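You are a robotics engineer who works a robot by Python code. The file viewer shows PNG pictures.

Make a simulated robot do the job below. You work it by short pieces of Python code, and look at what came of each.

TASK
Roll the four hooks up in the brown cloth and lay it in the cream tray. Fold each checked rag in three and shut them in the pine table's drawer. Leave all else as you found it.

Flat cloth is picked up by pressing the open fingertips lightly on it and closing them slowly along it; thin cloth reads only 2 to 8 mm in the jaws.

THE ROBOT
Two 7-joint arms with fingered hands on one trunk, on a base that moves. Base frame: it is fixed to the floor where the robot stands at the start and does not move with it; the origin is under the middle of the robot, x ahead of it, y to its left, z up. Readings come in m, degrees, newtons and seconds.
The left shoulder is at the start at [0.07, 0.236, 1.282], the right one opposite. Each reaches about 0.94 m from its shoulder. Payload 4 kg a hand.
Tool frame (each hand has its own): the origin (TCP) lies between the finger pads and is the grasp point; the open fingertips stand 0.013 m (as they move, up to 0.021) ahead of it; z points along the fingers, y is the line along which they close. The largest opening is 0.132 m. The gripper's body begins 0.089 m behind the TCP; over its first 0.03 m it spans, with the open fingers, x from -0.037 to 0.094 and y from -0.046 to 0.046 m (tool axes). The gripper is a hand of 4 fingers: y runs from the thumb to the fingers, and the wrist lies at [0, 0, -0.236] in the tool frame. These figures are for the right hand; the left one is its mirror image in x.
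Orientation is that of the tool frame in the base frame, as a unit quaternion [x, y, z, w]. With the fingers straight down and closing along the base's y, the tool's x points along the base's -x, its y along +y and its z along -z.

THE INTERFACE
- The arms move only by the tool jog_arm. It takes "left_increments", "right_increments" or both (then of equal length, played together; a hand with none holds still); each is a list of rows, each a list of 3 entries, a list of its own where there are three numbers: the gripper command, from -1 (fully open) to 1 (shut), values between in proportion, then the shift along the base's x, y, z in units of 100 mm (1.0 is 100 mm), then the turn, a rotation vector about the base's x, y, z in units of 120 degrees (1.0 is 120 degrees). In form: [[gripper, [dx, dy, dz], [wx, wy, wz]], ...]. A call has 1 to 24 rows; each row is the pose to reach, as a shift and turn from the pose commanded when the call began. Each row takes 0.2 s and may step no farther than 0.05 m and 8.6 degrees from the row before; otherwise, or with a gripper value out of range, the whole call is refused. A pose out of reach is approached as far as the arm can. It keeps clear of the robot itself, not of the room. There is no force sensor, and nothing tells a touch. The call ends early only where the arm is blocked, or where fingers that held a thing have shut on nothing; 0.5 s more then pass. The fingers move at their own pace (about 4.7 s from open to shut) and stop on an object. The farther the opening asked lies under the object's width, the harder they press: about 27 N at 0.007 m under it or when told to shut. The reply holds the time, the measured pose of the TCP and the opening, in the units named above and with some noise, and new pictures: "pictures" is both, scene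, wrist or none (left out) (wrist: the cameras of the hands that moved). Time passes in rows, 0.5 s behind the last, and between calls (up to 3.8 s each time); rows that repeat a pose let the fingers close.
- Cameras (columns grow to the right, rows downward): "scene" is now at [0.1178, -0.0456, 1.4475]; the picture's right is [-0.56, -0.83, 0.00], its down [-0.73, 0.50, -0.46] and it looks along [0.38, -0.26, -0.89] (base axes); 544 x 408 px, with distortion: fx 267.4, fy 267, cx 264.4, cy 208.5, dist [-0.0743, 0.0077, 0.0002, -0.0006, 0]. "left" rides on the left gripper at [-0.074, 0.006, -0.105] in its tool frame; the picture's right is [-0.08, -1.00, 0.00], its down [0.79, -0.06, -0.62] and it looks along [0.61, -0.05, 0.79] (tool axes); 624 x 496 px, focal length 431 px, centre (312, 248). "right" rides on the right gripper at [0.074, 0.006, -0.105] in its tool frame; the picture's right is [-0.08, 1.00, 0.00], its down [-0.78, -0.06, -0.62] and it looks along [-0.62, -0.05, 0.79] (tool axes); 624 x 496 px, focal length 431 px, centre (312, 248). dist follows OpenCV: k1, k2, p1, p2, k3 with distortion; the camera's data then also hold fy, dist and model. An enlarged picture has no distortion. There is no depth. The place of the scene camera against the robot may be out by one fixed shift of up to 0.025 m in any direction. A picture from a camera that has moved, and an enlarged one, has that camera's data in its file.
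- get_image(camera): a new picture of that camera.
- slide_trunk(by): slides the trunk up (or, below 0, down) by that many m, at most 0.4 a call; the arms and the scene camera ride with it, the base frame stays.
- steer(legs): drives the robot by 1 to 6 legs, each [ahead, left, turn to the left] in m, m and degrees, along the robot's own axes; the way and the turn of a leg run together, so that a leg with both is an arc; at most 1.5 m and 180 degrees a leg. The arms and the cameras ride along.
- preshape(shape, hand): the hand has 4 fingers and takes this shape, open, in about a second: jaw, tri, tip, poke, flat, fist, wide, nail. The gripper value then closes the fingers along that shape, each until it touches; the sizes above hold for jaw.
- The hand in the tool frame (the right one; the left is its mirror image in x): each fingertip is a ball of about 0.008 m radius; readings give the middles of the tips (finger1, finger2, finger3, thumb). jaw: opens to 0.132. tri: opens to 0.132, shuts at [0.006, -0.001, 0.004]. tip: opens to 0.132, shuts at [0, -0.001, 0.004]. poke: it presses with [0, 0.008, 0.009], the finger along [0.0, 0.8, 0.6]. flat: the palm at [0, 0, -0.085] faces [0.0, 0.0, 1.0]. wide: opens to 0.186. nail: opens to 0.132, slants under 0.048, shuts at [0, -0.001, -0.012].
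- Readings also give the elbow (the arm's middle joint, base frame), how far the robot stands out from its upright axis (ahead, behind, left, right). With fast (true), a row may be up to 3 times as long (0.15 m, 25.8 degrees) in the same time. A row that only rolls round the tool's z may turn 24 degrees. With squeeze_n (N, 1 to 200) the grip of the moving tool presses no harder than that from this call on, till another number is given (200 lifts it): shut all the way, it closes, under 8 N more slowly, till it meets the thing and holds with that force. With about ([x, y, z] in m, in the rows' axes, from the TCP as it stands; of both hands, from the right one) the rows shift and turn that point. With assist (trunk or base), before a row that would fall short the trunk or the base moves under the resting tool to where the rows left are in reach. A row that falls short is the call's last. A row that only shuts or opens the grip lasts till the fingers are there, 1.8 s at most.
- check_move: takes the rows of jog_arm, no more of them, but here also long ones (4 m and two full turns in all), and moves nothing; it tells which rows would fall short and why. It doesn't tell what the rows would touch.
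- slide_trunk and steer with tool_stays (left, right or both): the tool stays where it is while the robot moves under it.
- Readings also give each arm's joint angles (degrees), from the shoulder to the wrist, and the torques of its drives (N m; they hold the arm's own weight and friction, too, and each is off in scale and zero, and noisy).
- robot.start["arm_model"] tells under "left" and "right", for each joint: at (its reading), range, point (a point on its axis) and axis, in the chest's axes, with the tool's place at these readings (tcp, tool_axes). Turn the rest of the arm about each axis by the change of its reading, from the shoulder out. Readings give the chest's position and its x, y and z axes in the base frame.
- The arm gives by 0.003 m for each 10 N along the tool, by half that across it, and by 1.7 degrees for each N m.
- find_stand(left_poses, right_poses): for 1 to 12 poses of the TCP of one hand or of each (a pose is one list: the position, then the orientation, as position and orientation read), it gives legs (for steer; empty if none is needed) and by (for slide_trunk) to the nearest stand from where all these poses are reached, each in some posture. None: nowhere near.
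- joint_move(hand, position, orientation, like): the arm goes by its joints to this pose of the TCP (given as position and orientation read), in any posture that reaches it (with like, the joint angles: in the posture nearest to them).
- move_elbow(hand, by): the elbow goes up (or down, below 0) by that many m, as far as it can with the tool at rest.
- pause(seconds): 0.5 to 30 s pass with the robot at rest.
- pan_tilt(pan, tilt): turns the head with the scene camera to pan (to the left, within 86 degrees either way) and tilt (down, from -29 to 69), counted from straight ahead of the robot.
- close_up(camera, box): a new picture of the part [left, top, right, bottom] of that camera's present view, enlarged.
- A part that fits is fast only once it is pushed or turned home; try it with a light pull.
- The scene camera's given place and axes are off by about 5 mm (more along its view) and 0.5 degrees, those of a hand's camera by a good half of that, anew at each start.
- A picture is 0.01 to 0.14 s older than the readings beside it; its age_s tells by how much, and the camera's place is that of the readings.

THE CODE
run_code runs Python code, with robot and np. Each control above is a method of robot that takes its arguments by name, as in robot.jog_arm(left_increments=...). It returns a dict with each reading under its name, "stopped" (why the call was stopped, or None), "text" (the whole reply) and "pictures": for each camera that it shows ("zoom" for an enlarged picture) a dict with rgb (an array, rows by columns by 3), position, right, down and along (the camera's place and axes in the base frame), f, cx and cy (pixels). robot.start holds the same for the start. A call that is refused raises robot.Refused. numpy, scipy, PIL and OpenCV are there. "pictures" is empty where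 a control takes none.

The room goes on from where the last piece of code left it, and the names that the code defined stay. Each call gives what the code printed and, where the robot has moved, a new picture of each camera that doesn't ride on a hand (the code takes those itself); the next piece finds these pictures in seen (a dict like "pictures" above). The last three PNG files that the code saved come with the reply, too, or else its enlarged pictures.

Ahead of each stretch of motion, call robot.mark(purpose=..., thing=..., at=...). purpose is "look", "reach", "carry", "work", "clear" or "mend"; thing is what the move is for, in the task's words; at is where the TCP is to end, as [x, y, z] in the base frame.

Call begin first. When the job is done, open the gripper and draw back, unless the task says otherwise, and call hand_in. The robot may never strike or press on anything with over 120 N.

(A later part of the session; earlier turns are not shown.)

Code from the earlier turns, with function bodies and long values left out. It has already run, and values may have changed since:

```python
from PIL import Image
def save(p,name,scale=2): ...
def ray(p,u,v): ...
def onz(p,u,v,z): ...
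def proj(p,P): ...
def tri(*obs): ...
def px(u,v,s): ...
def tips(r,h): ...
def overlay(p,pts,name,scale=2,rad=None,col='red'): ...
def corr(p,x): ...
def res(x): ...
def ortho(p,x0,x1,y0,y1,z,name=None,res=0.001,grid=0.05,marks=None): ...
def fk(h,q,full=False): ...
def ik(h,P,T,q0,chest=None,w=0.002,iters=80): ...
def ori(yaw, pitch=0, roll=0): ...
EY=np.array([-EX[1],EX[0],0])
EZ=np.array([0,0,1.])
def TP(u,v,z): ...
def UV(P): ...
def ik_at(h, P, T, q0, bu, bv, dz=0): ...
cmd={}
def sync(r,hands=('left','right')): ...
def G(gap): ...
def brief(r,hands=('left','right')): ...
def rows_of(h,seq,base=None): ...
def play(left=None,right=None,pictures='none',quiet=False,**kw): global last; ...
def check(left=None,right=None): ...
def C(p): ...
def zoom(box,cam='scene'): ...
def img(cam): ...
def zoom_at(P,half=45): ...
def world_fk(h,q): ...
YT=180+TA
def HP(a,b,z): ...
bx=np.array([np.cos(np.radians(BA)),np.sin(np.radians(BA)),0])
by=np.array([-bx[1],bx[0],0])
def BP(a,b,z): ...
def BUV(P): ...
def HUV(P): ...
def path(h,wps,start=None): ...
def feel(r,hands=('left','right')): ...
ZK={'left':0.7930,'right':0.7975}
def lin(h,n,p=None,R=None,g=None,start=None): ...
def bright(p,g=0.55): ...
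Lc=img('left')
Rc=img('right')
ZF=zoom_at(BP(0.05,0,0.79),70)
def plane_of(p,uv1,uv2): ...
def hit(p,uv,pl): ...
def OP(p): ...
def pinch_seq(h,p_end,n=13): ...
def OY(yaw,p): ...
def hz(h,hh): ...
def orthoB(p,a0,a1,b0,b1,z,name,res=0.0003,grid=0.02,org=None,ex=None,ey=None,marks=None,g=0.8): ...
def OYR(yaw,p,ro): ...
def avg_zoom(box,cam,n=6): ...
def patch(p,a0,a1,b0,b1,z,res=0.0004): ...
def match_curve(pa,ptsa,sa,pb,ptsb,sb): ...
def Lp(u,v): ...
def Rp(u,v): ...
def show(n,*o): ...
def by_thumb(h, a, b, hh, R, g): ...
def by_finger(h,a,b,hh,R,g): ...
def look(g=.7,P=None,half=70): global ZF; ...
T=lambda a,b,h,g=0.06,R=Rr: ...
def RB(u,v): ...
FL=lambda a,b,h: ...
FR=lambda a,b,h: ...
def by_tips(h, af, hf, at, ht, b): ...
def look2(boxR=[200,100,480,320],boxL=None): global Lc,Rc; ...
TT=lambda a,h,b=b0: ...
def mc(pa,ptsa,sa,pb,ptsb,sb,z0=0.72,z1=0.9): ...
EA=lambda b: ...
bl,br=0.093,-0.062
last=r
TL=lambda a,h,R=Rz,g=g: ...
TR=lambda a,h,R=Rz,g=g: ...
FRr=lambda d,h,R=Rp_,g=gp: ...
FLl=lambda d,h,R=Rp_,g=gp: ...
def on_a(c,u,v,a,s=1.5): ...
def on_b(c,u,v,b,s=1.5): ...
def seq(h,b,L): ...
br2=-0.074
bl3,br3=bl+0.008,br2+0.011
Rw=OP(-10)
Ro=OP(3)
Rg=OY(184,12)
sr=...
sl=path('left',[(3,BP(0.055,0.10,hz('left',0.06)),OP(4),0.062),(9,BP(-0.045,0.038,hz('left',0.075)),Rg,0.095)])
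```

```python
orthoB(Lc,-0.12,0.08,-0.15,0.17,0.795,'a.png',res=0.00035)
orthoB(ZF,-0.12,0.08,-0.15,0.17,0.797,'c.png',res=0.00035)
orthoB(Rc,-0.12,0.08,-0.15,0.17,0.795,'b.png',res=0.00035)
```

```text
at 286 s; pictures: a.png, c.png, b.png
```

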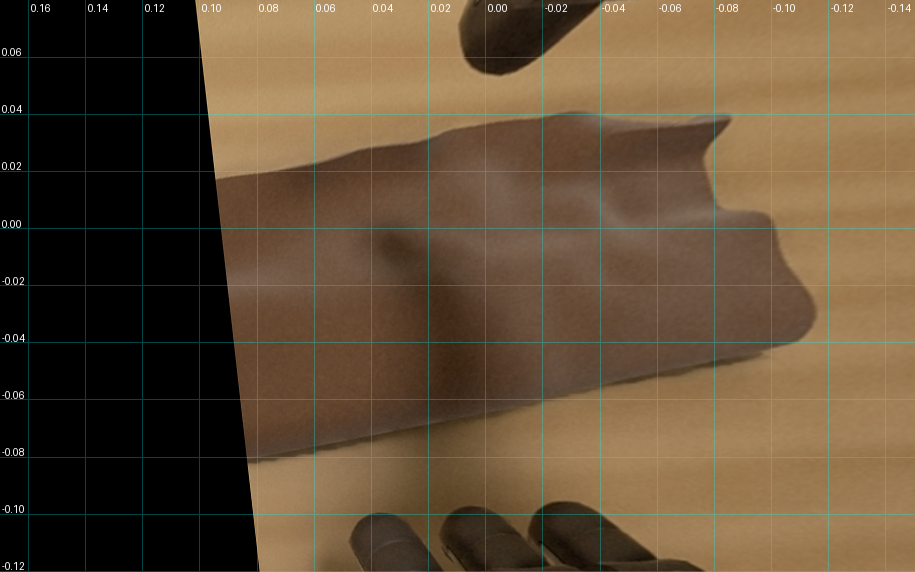

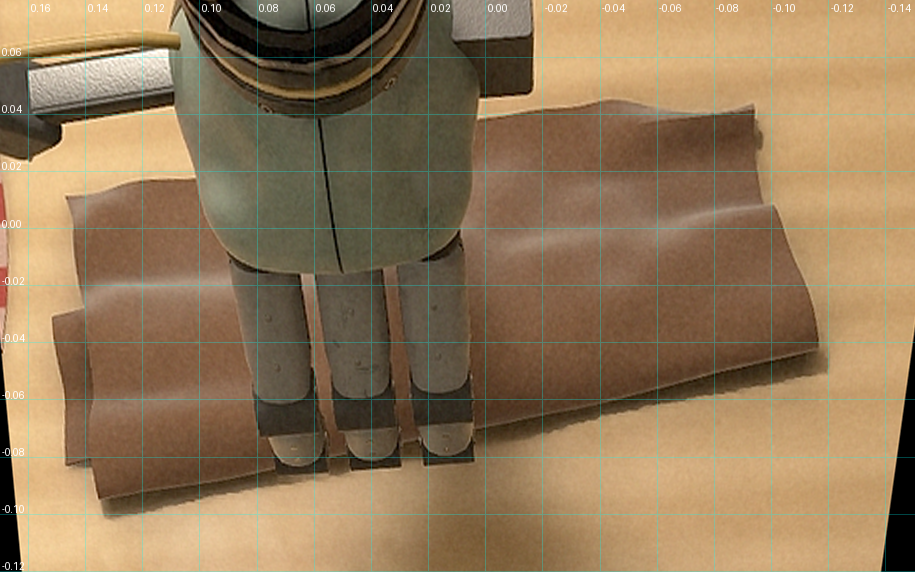

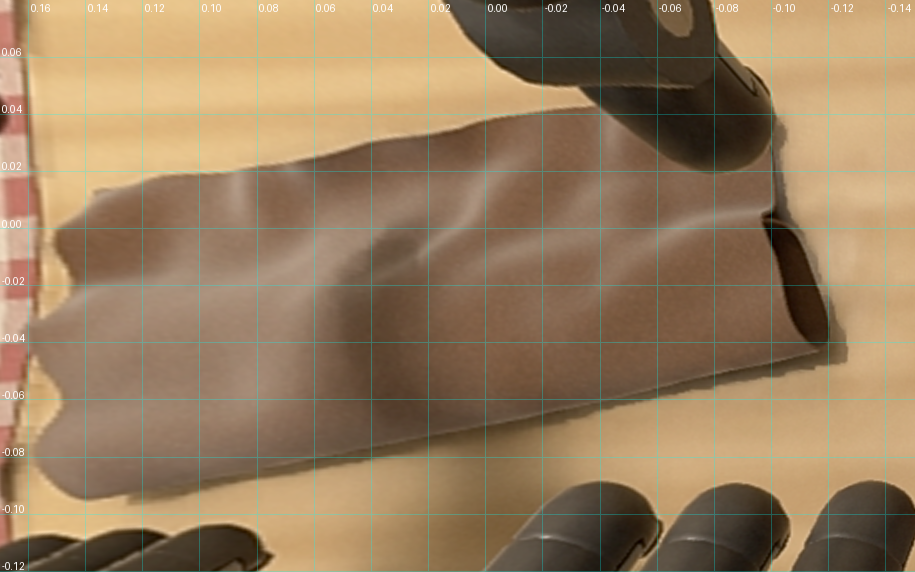

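```python
Rg=OY(190,0);e=np.cos(np.radians(10))*bx+np.sin(np.radians(10))*by
Cc=BP(-0.0425,0.036,0);zg=hz('left',0.0098)
g0=0.080
p1=Cc-e*0.005
sl=path('left',[(4,p1+EZ*(zg+0.03),Rg,g0),(4,p1+EZ*zg,Rg,g0)])
sl+=lin('left',5,Cc+EZ*zg,Rg,0.058,start=sl[-1]);sl+=lin('left',3,None,None,0.03,start=sl[-1])
r=play(left=sl,squeeze_n=10)
feel(r,['left']);look(.6,BP(-0.03,0.01,0.80),55)
```

```text
NOTE ["left joints allow a turn about the tool's z of: [180.0, -190.0]"]
l uvz [0.5386 0.0753 0.7963] err [-0.7 -0.5  1.5] gap 0.0488 q [85, 12, -114, 85, -65, -4, -8]
l tq [18.74, 0.61, 7.15, 0.66, -0.28, -0.14, -0.13] tips [[31.8, 5.7], [31.4, 5.3], [29.6, 5.2], [-34.1, 2.8]]
at 292 s; pictures: scene, a.png, c.png
```

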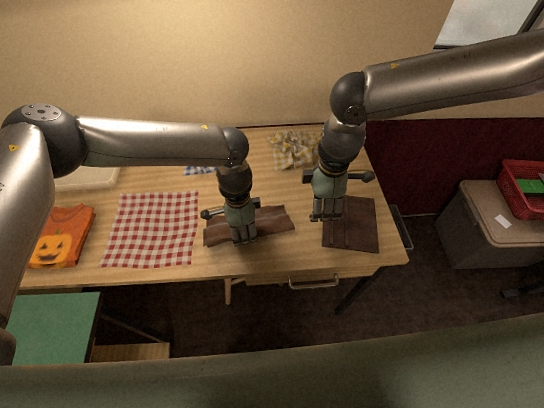

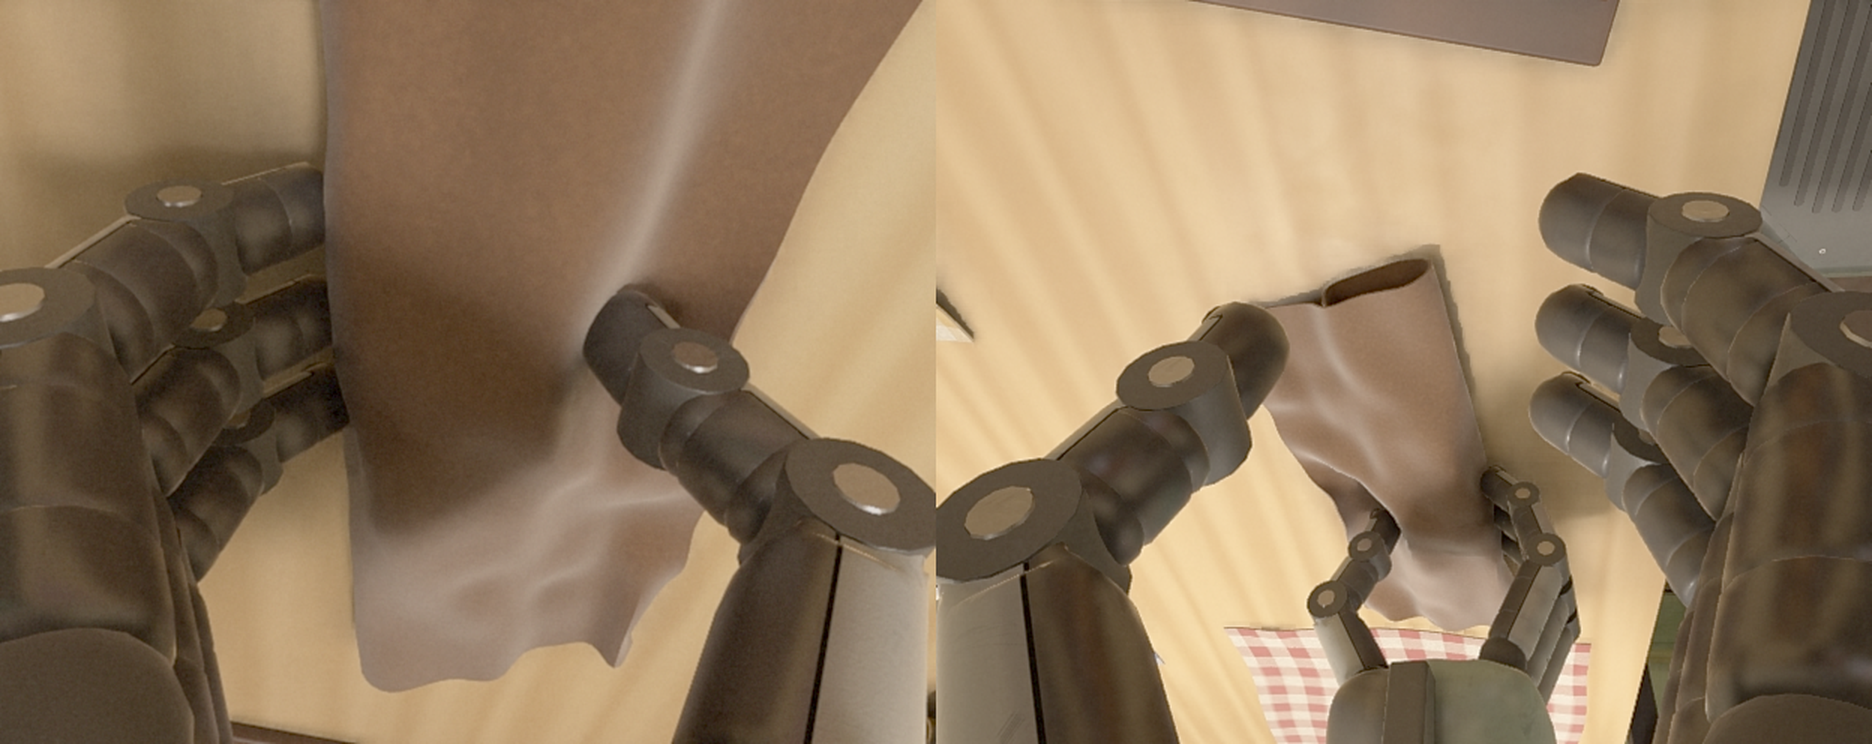

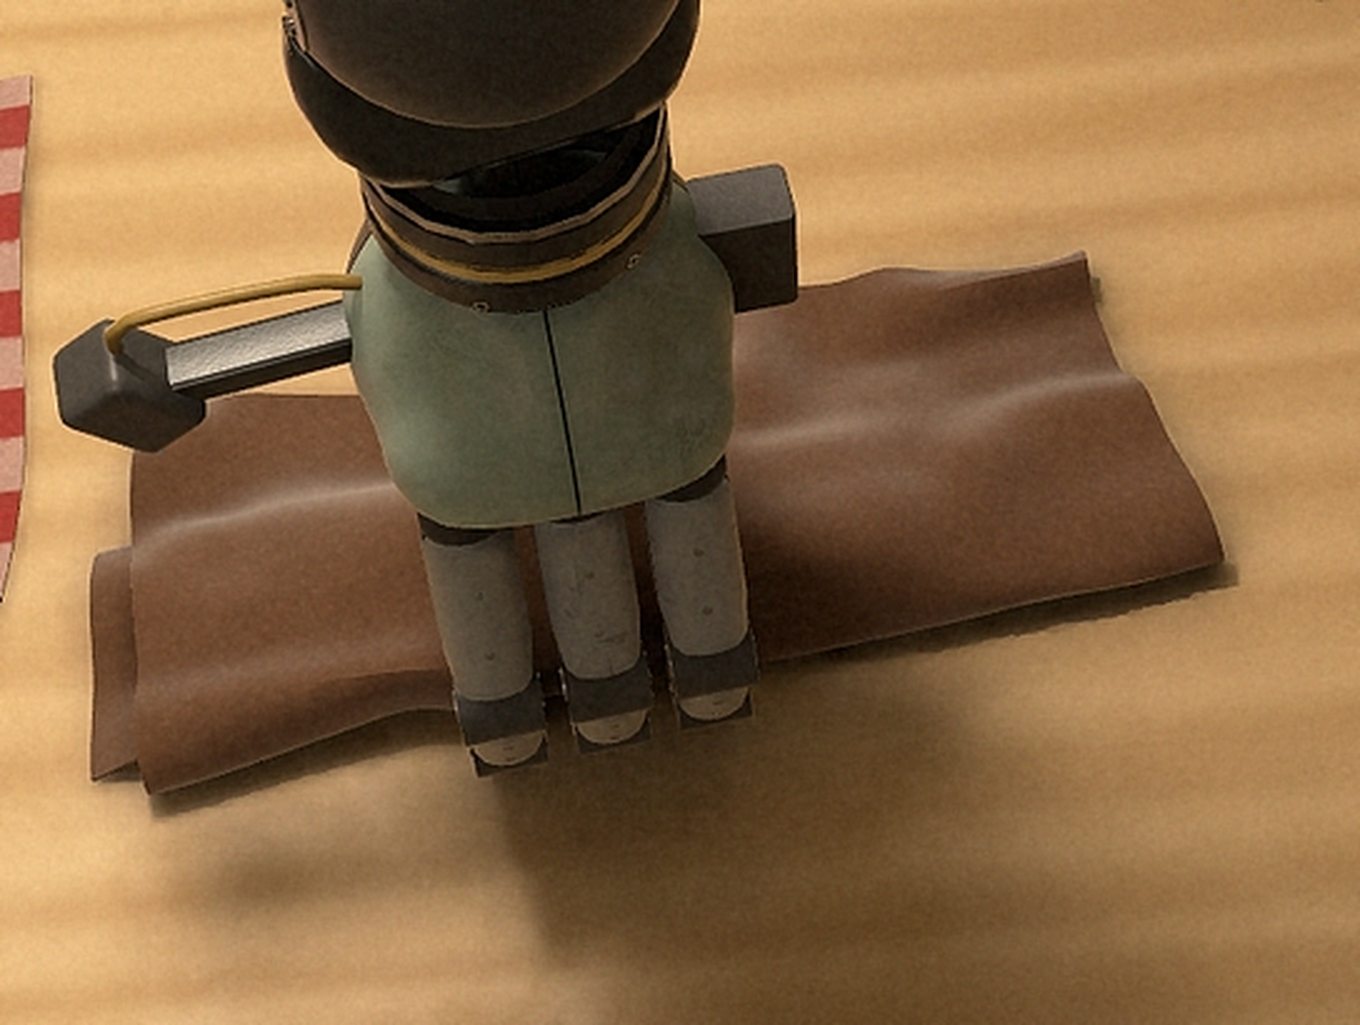

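```python
robot.mark(purpose='carry',thing='brown roll with the hooks',at=TP(0.845,0.69,0.80).tolist())
p0=cmd['left'][0]
sl=path('left',[(3,p0+EZ*0.02,Rg,0.03),(6,p0+EZ*0.105+EY*0.03,ori(YT,3),0.03)])
r=play(left=sl,squeeze_n=10)
feel(r,['left']);look(.6,p0+EZ*0.08+EY*0.02,65)
```

```text
NOTE ["left joints allow a turn about the tool's z of: [180.0, -180.0]", 'stopped in row 6 (left hand): the held thing left the tool; the commanded pose is now the measured one']
l uvz [0.5386 0.0831 0.843 ] err [ -2.9 -22.7 -56.8] gap 0.0323 q [90, 15, -113, 92, -67, -2, -8]
STOPPED stopped in row 6 (left hand): the held thing left the tool; the commanded pose is now the measured one
l tq [19.46, 0.47, 8.67, -0.36, -0.34, -0.09, -0.15] tips [[24.4, 5.0], [23.2, 4.0], [22.9, 6.0], [-25.1, 3.6]]
at 294 s; pictures: scene, a.png, c.png
```

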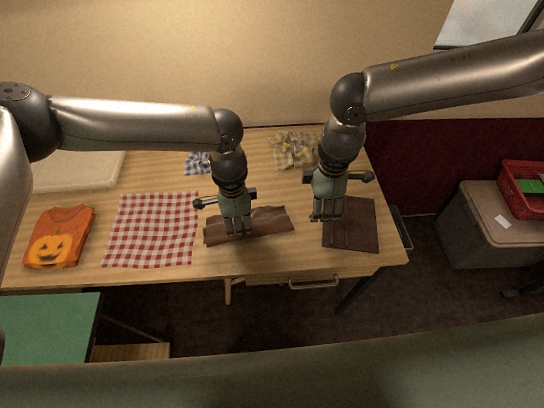

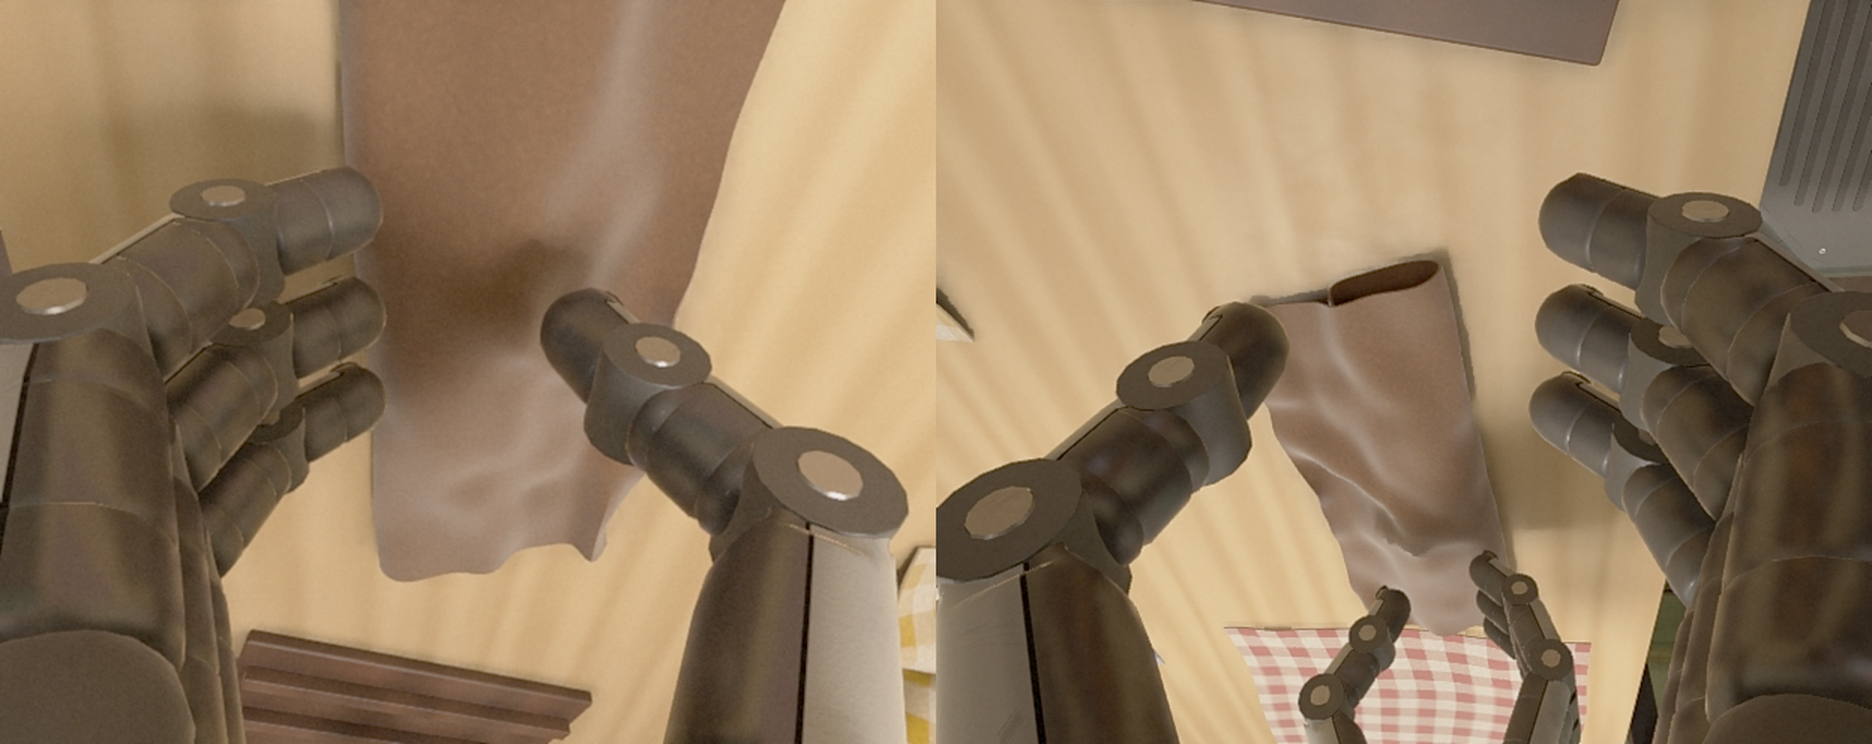

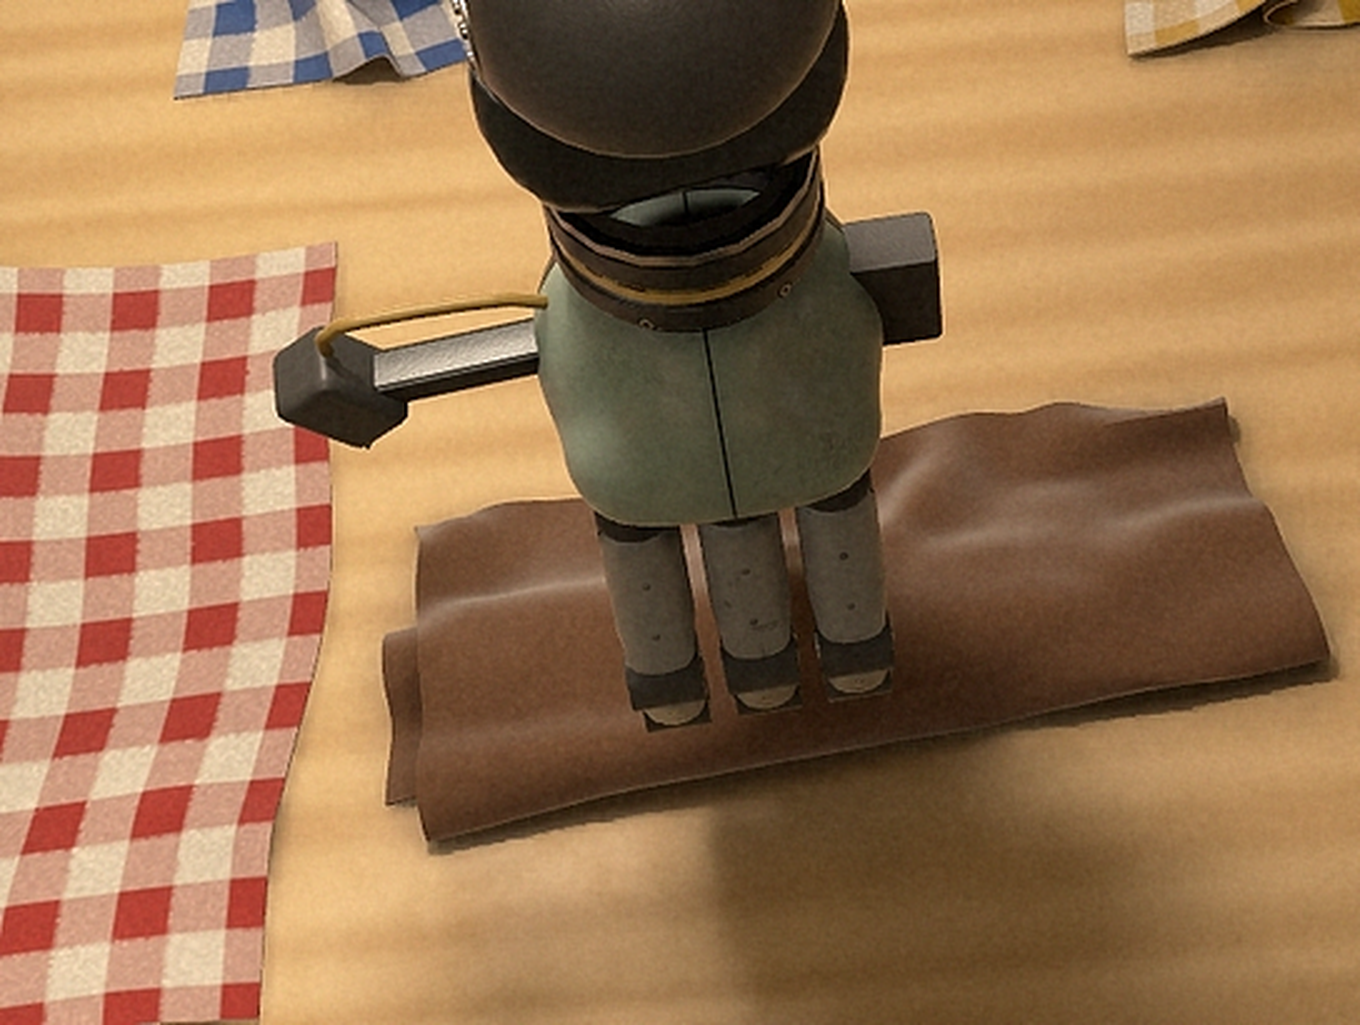

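```python
orthoB(Lc,-0.12,0.08,-0.15,0.17,0.793,'a.png',res=0.00035)
orthoB(Rc,-0.12,0.08,-0.15,0.17,0.80,'b.png',res=0.00035)
z=zoom([200,240,420,440],'right');save(bright(z,.6),'c.png',1.8)
```

```text
at 294 s; pictures: a.png, b.png, c.png
```

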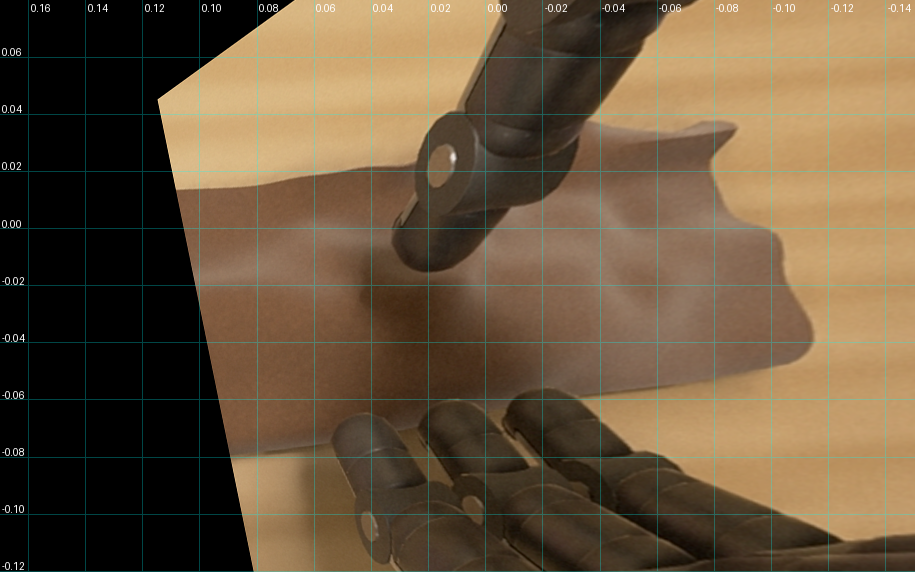

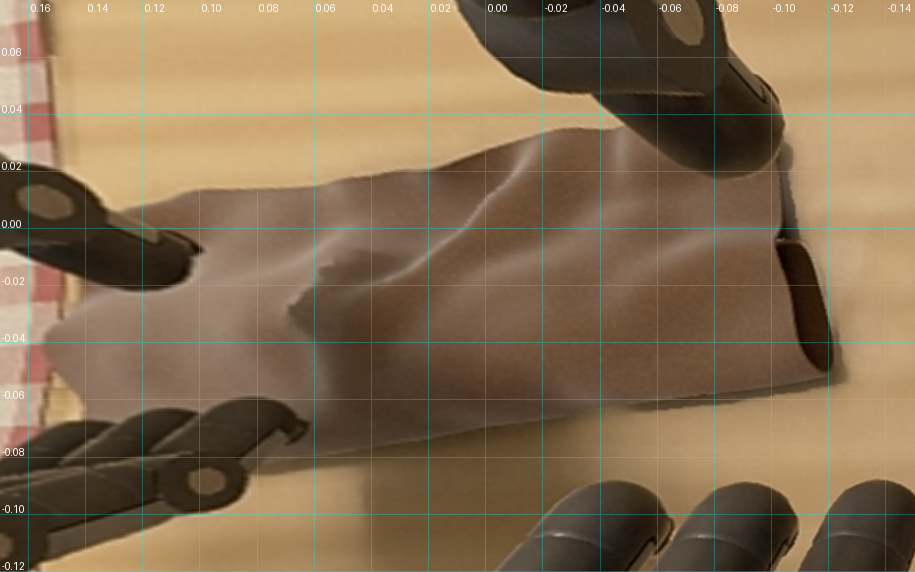

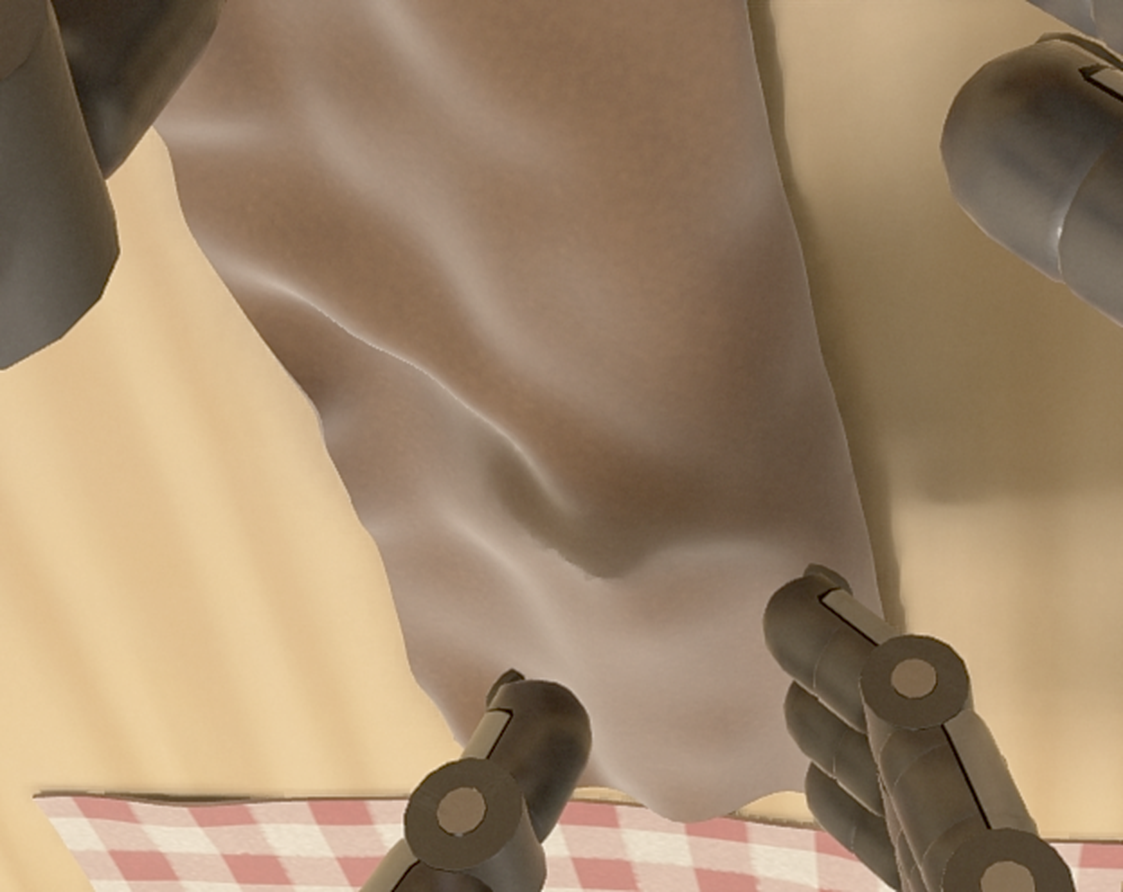

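```python
robot.mark(purpose='mend',thing='brown roll with the hooks',at=BP(-0.044,0.051,ZK['left']).tolist())
Rg=OY(188,-1.5);e=np.cos(np.radians(8))*bx+np.sin(np.radians(8))*by
Cc=BP(-0.0435,0.051,0);zg=ZK['left']-0.0022
g0=0.082
p1=Cc-e*0.003
sl=path('left',[(8,p1+EZ*(zg+0.035),Rg,0.075),(2,p1+EZ*(zg+0.02),Rg,g0),(3,p1+EZ*zg,Rg,g0)])
r=play(left=sl+[sl[-1]],squeeze_n=10)
feel(r,['left'])
sl=lin('left',6,Cc+EZ*zg,Rg,0.057);sl+=[sl[-1]]
r=play(left=sl,squeeze_n=10)
feel(r,['left']);look(.6,BP(-0.03,0.01,0.80),55)
```

```text
NOTE ["left joints allow a turn about the tool's z of: [170.0, -190.0]"]
l uvz [0.5365 0.0907 0.7914] err [0.8 0.  0.6] gap 0.079 q [85, 14, -115, 85, -63, -2, -12]
l tq [17.84, 1.2, 6.23, 0.54, -0.24, -0.17, -0.06] tips [[47.8, 5.4], [48.8, 4.7], [48.1, 4.9], [-50.6, 3.4]]
NOTE ["left joints allow a turn about the tool's z of: [170.0, -190.0]"]
l uvz [0.5397 0.0912 0.7918] err [1.  0.2 1. ] gap 0.0522 q [85, 14, -115, 84, -63, -2, -13]
l tq [17.79, -0.05, 6.92, 0.06, -0.06, -0.07, -0.12] tips [[34.6, 4.9], [35.6, 5.6], [33.5, 5.0], [-34.0, 3.0]]
at 300 s; pictures: scene, a.png, c.png
```

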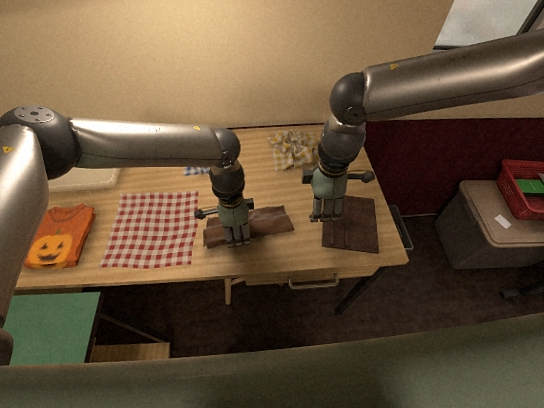

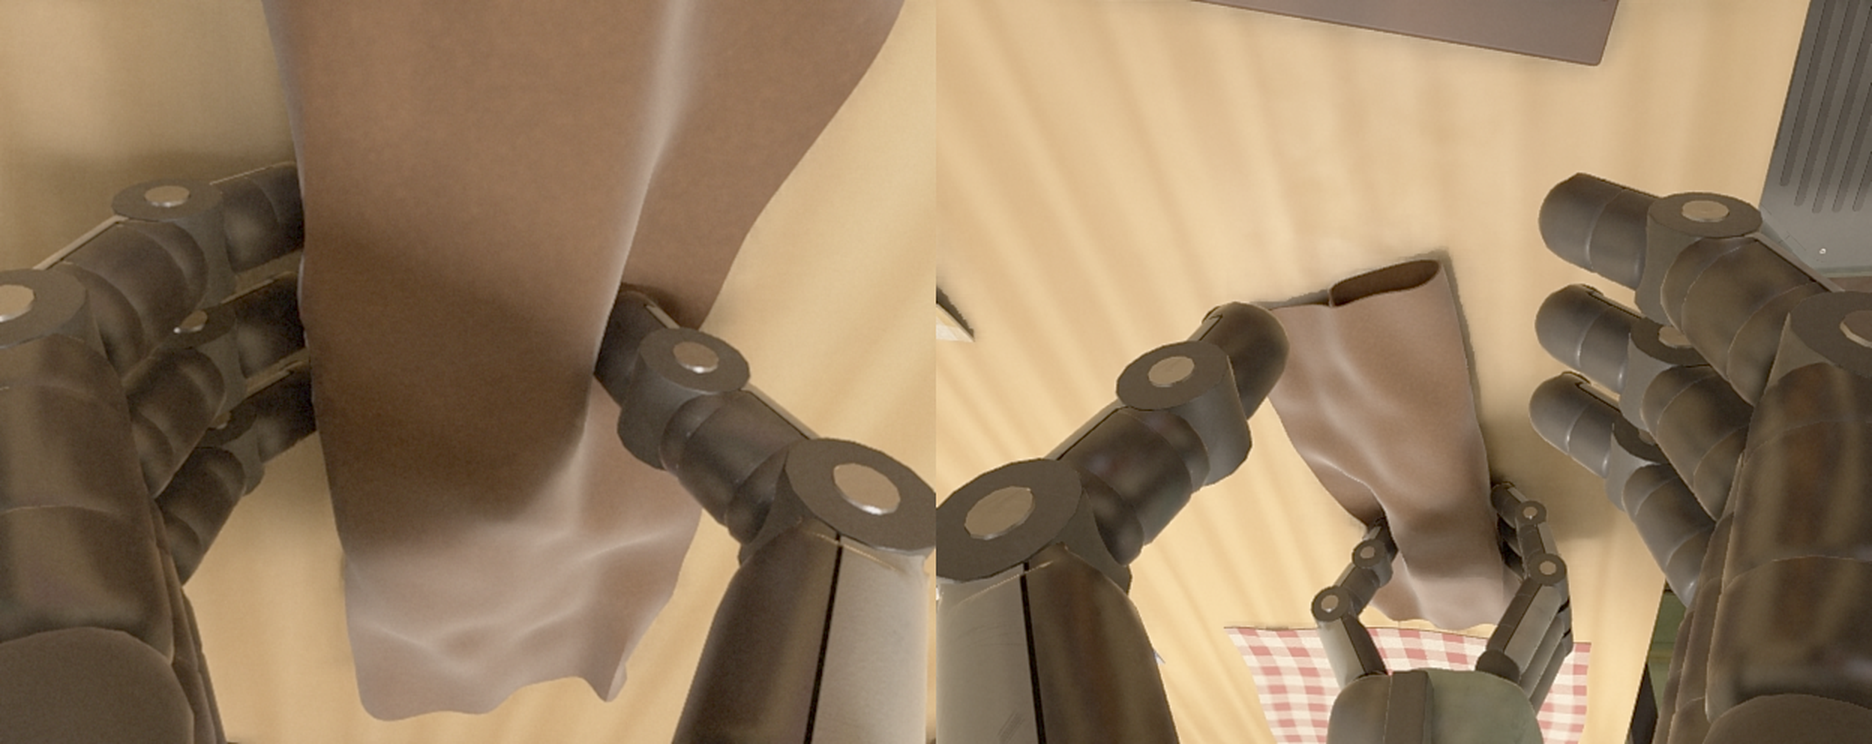

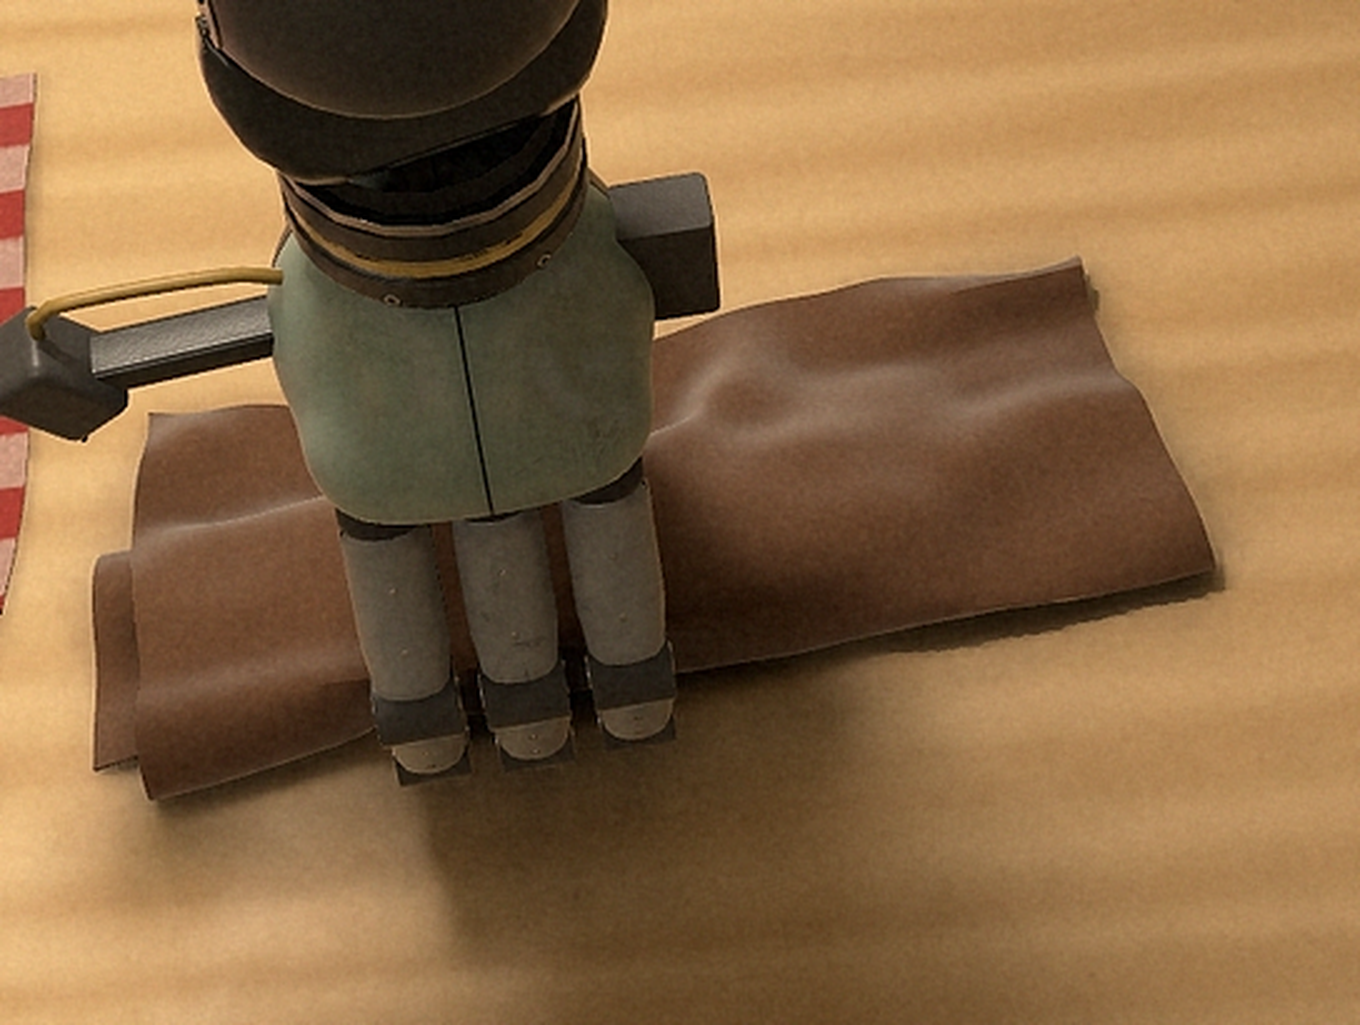

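```python
sl=lin('left',5,None,None,0.03);sl+=[sl[-1]]
r=play(left=sl,squeeze_n=10)
feel(r,['left']);look(.6,BP(-0.03,0.01,0.80),55)
```

```text
NOTE ["left joints allow a turn about the tool's z of: [170.0, -190.0]"]
l uvz [0.5402 0.091  0.7918] err [ 1.5 -0.   1. ] gap 0.0462 q [85, 14, -115, 84, -63, -2, -13]
l tq [17.78, 0.83, 6.24, 1.02, -0.51, 0.14, -0.11] tips [[25.9, 5.1], [35.6, 5.6], [31.6, 4.6], [-30.2, 3.7]]
at 304 s; pictures: scene, a.png, c.png
```

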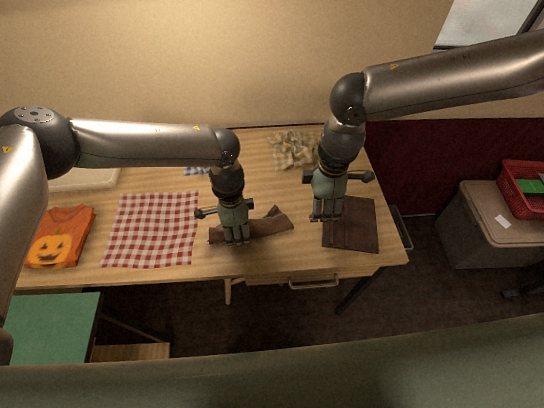

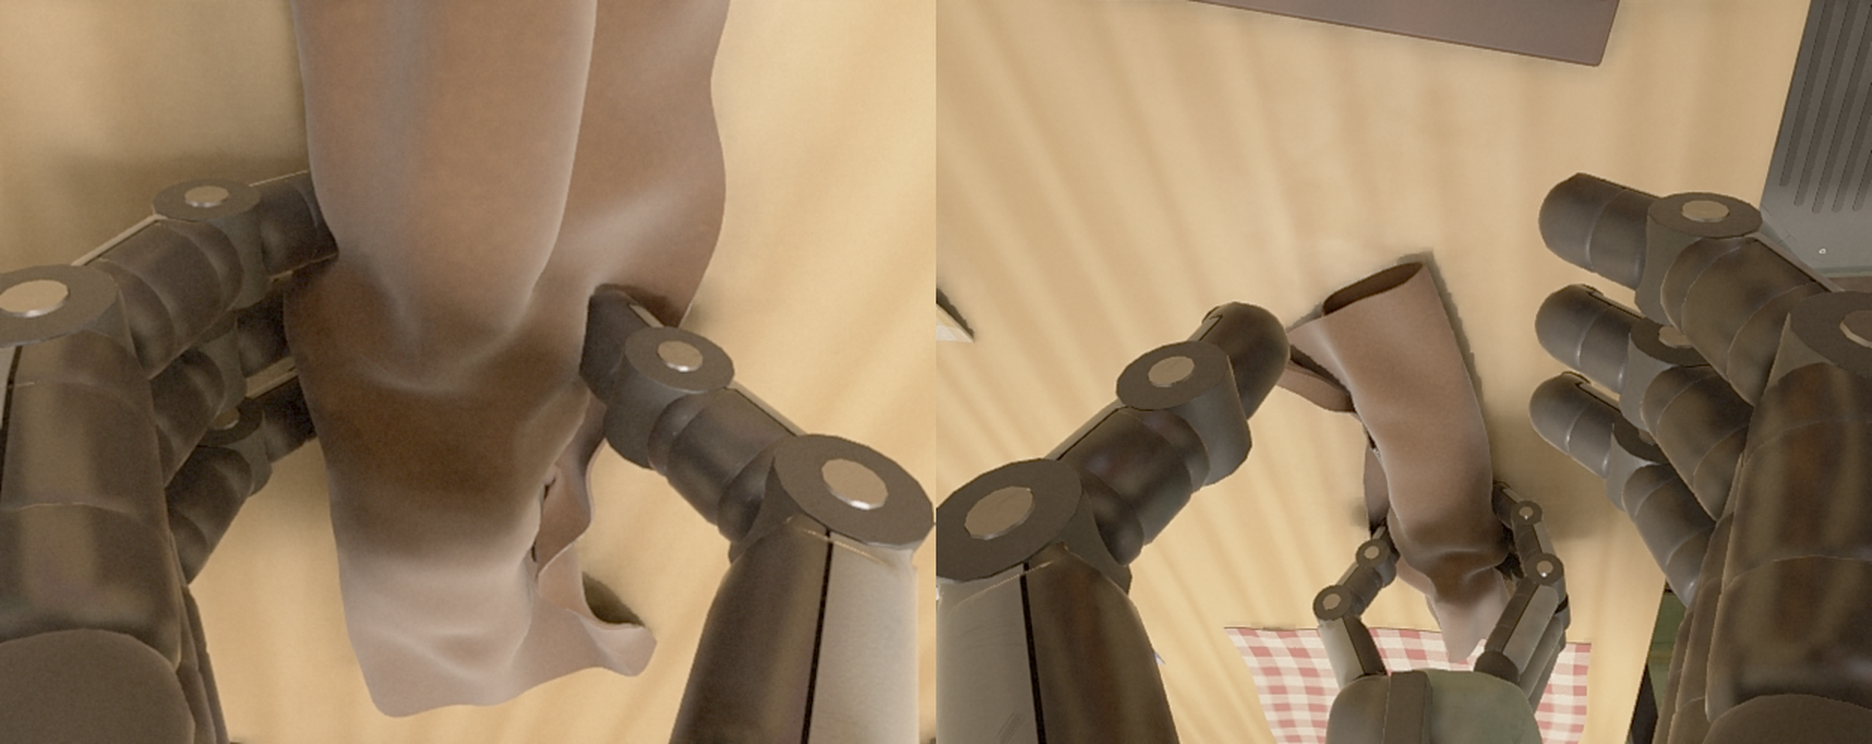

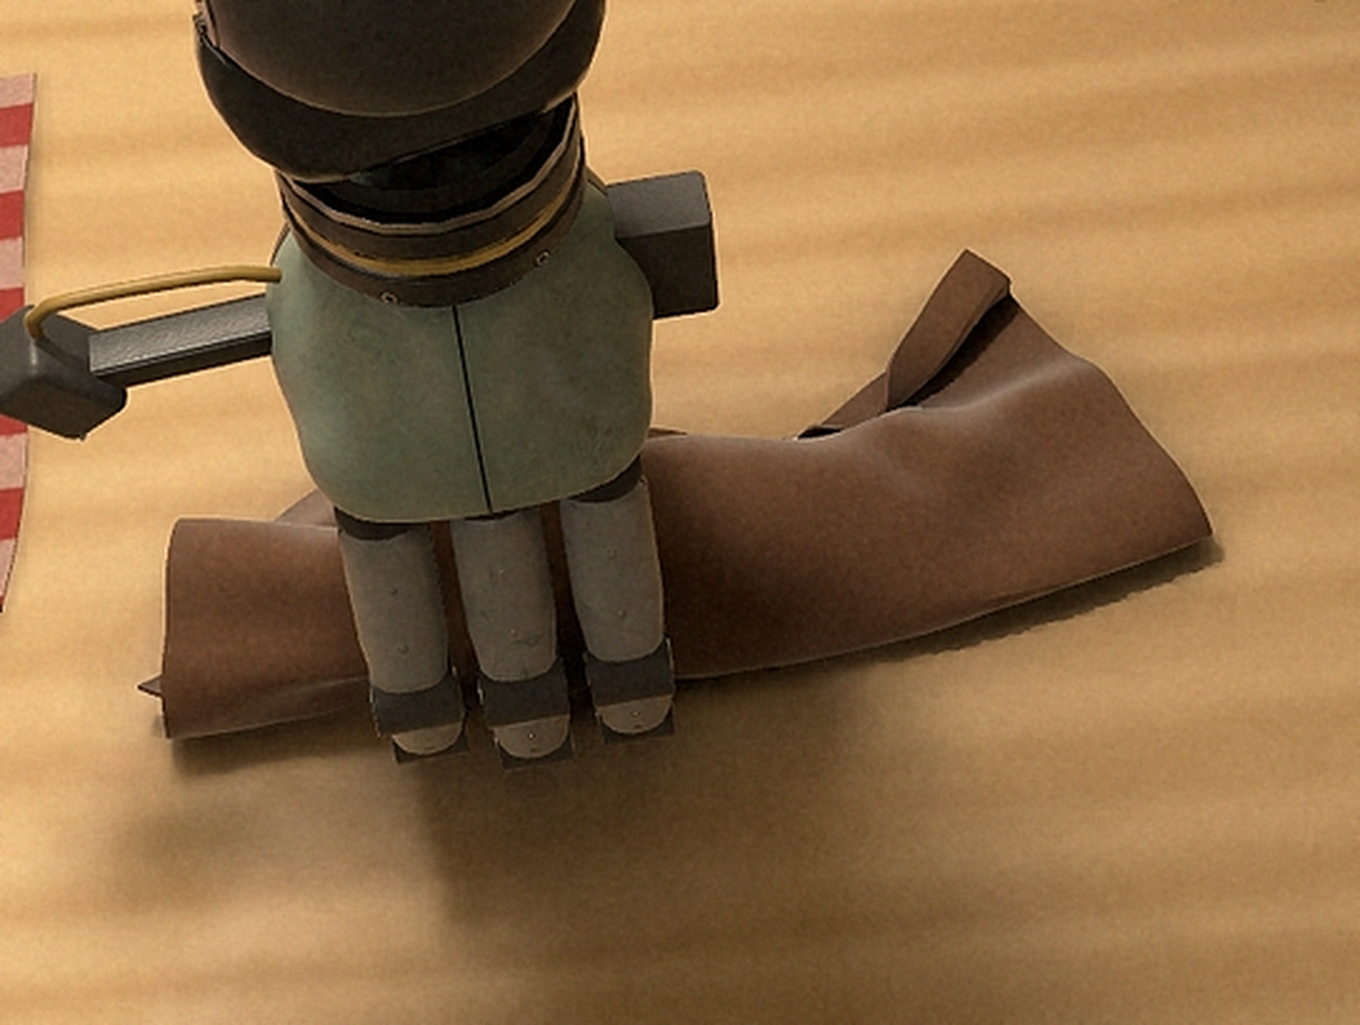

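```python
z=zoom([190,150,420,460],'right');save(bright(z,.6),'c.png',2)
z=zoom([180,230,480,490],'left');save(bright(z,.6),'b.png',2)
```

```text
at 309 s; pictures: c.png, b.png
```

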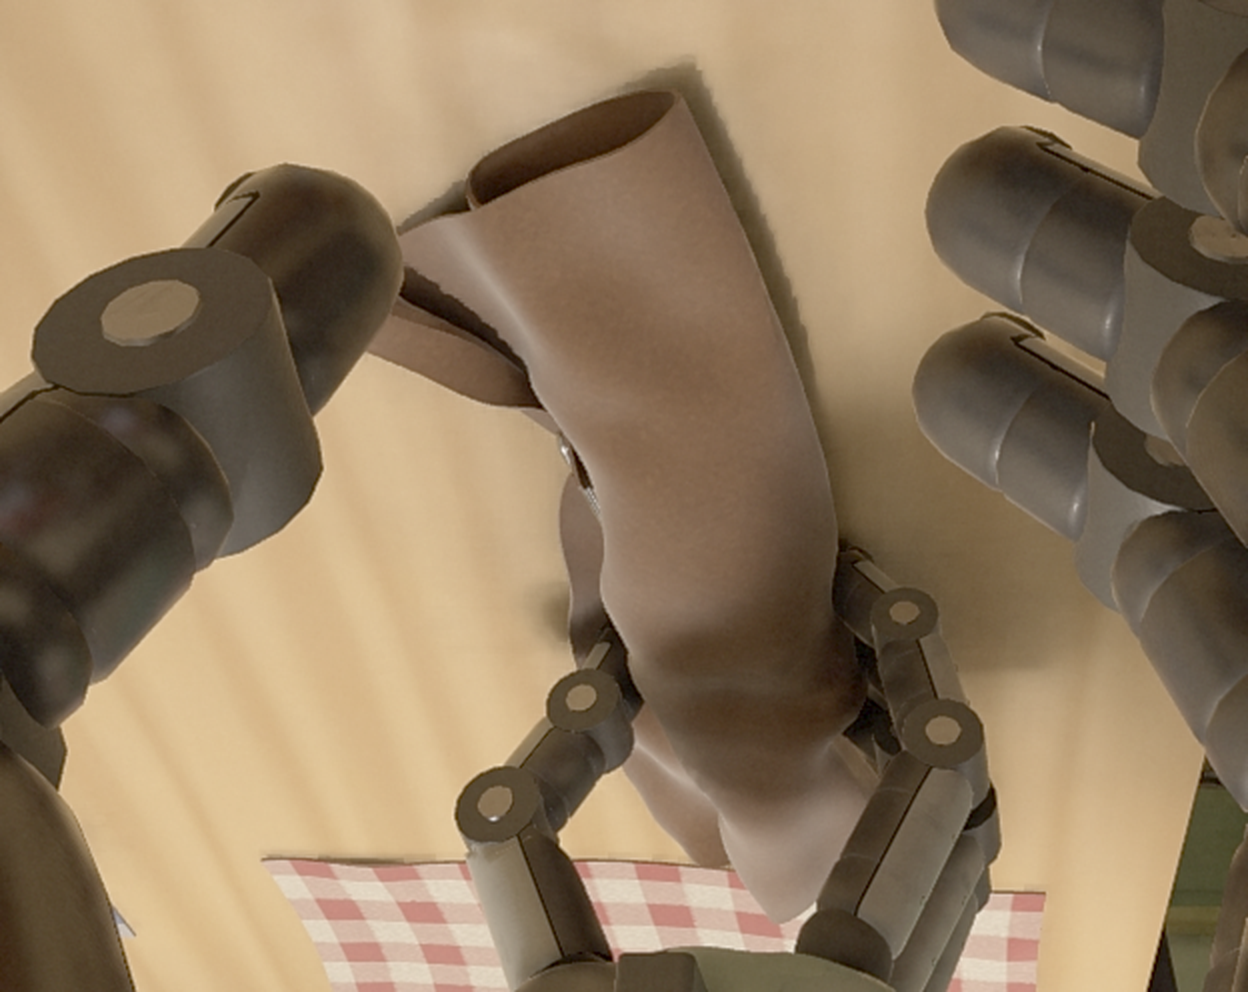

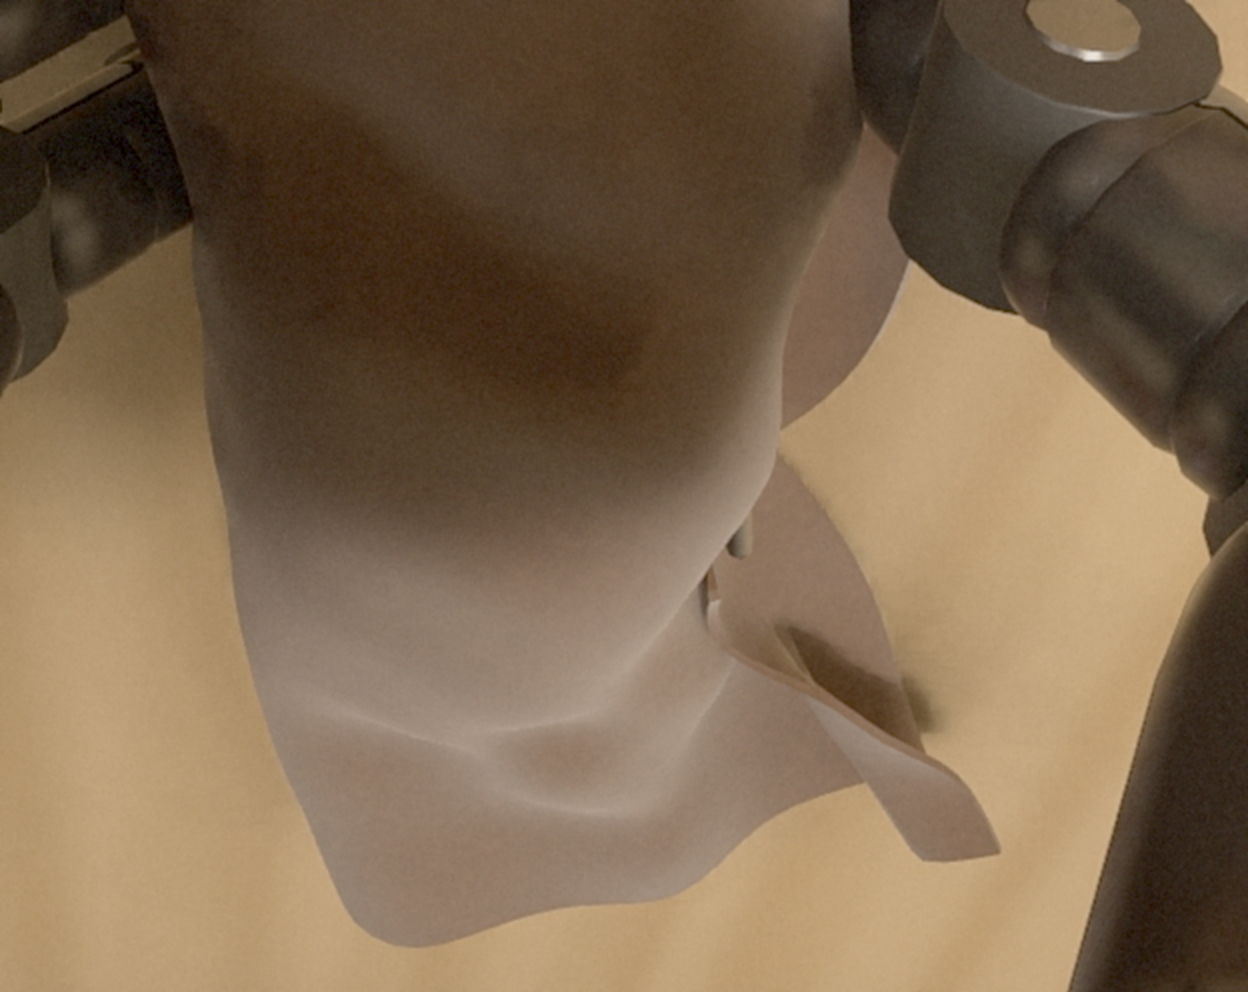

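```python
look(.6,BP(-0.03,0.01,0.80),55)
zr=zoom([270,260,330,320],'right');zl=zoom([330,330,410,420],'left')
Image.fromarray(np.concatenate([bright(zl,.6)['rgb'],bright(zr,.6)['rgb']],1)).resize((1872,744),Image.LANCZOS).save('b.png')
zs=C(zoom_at(BP(-0.01,-0.02,0.795),22));save(bright(zs,.6),'c.png',2)
```

```text
at 317 s; pictures: a.png, b.png, c.png
```

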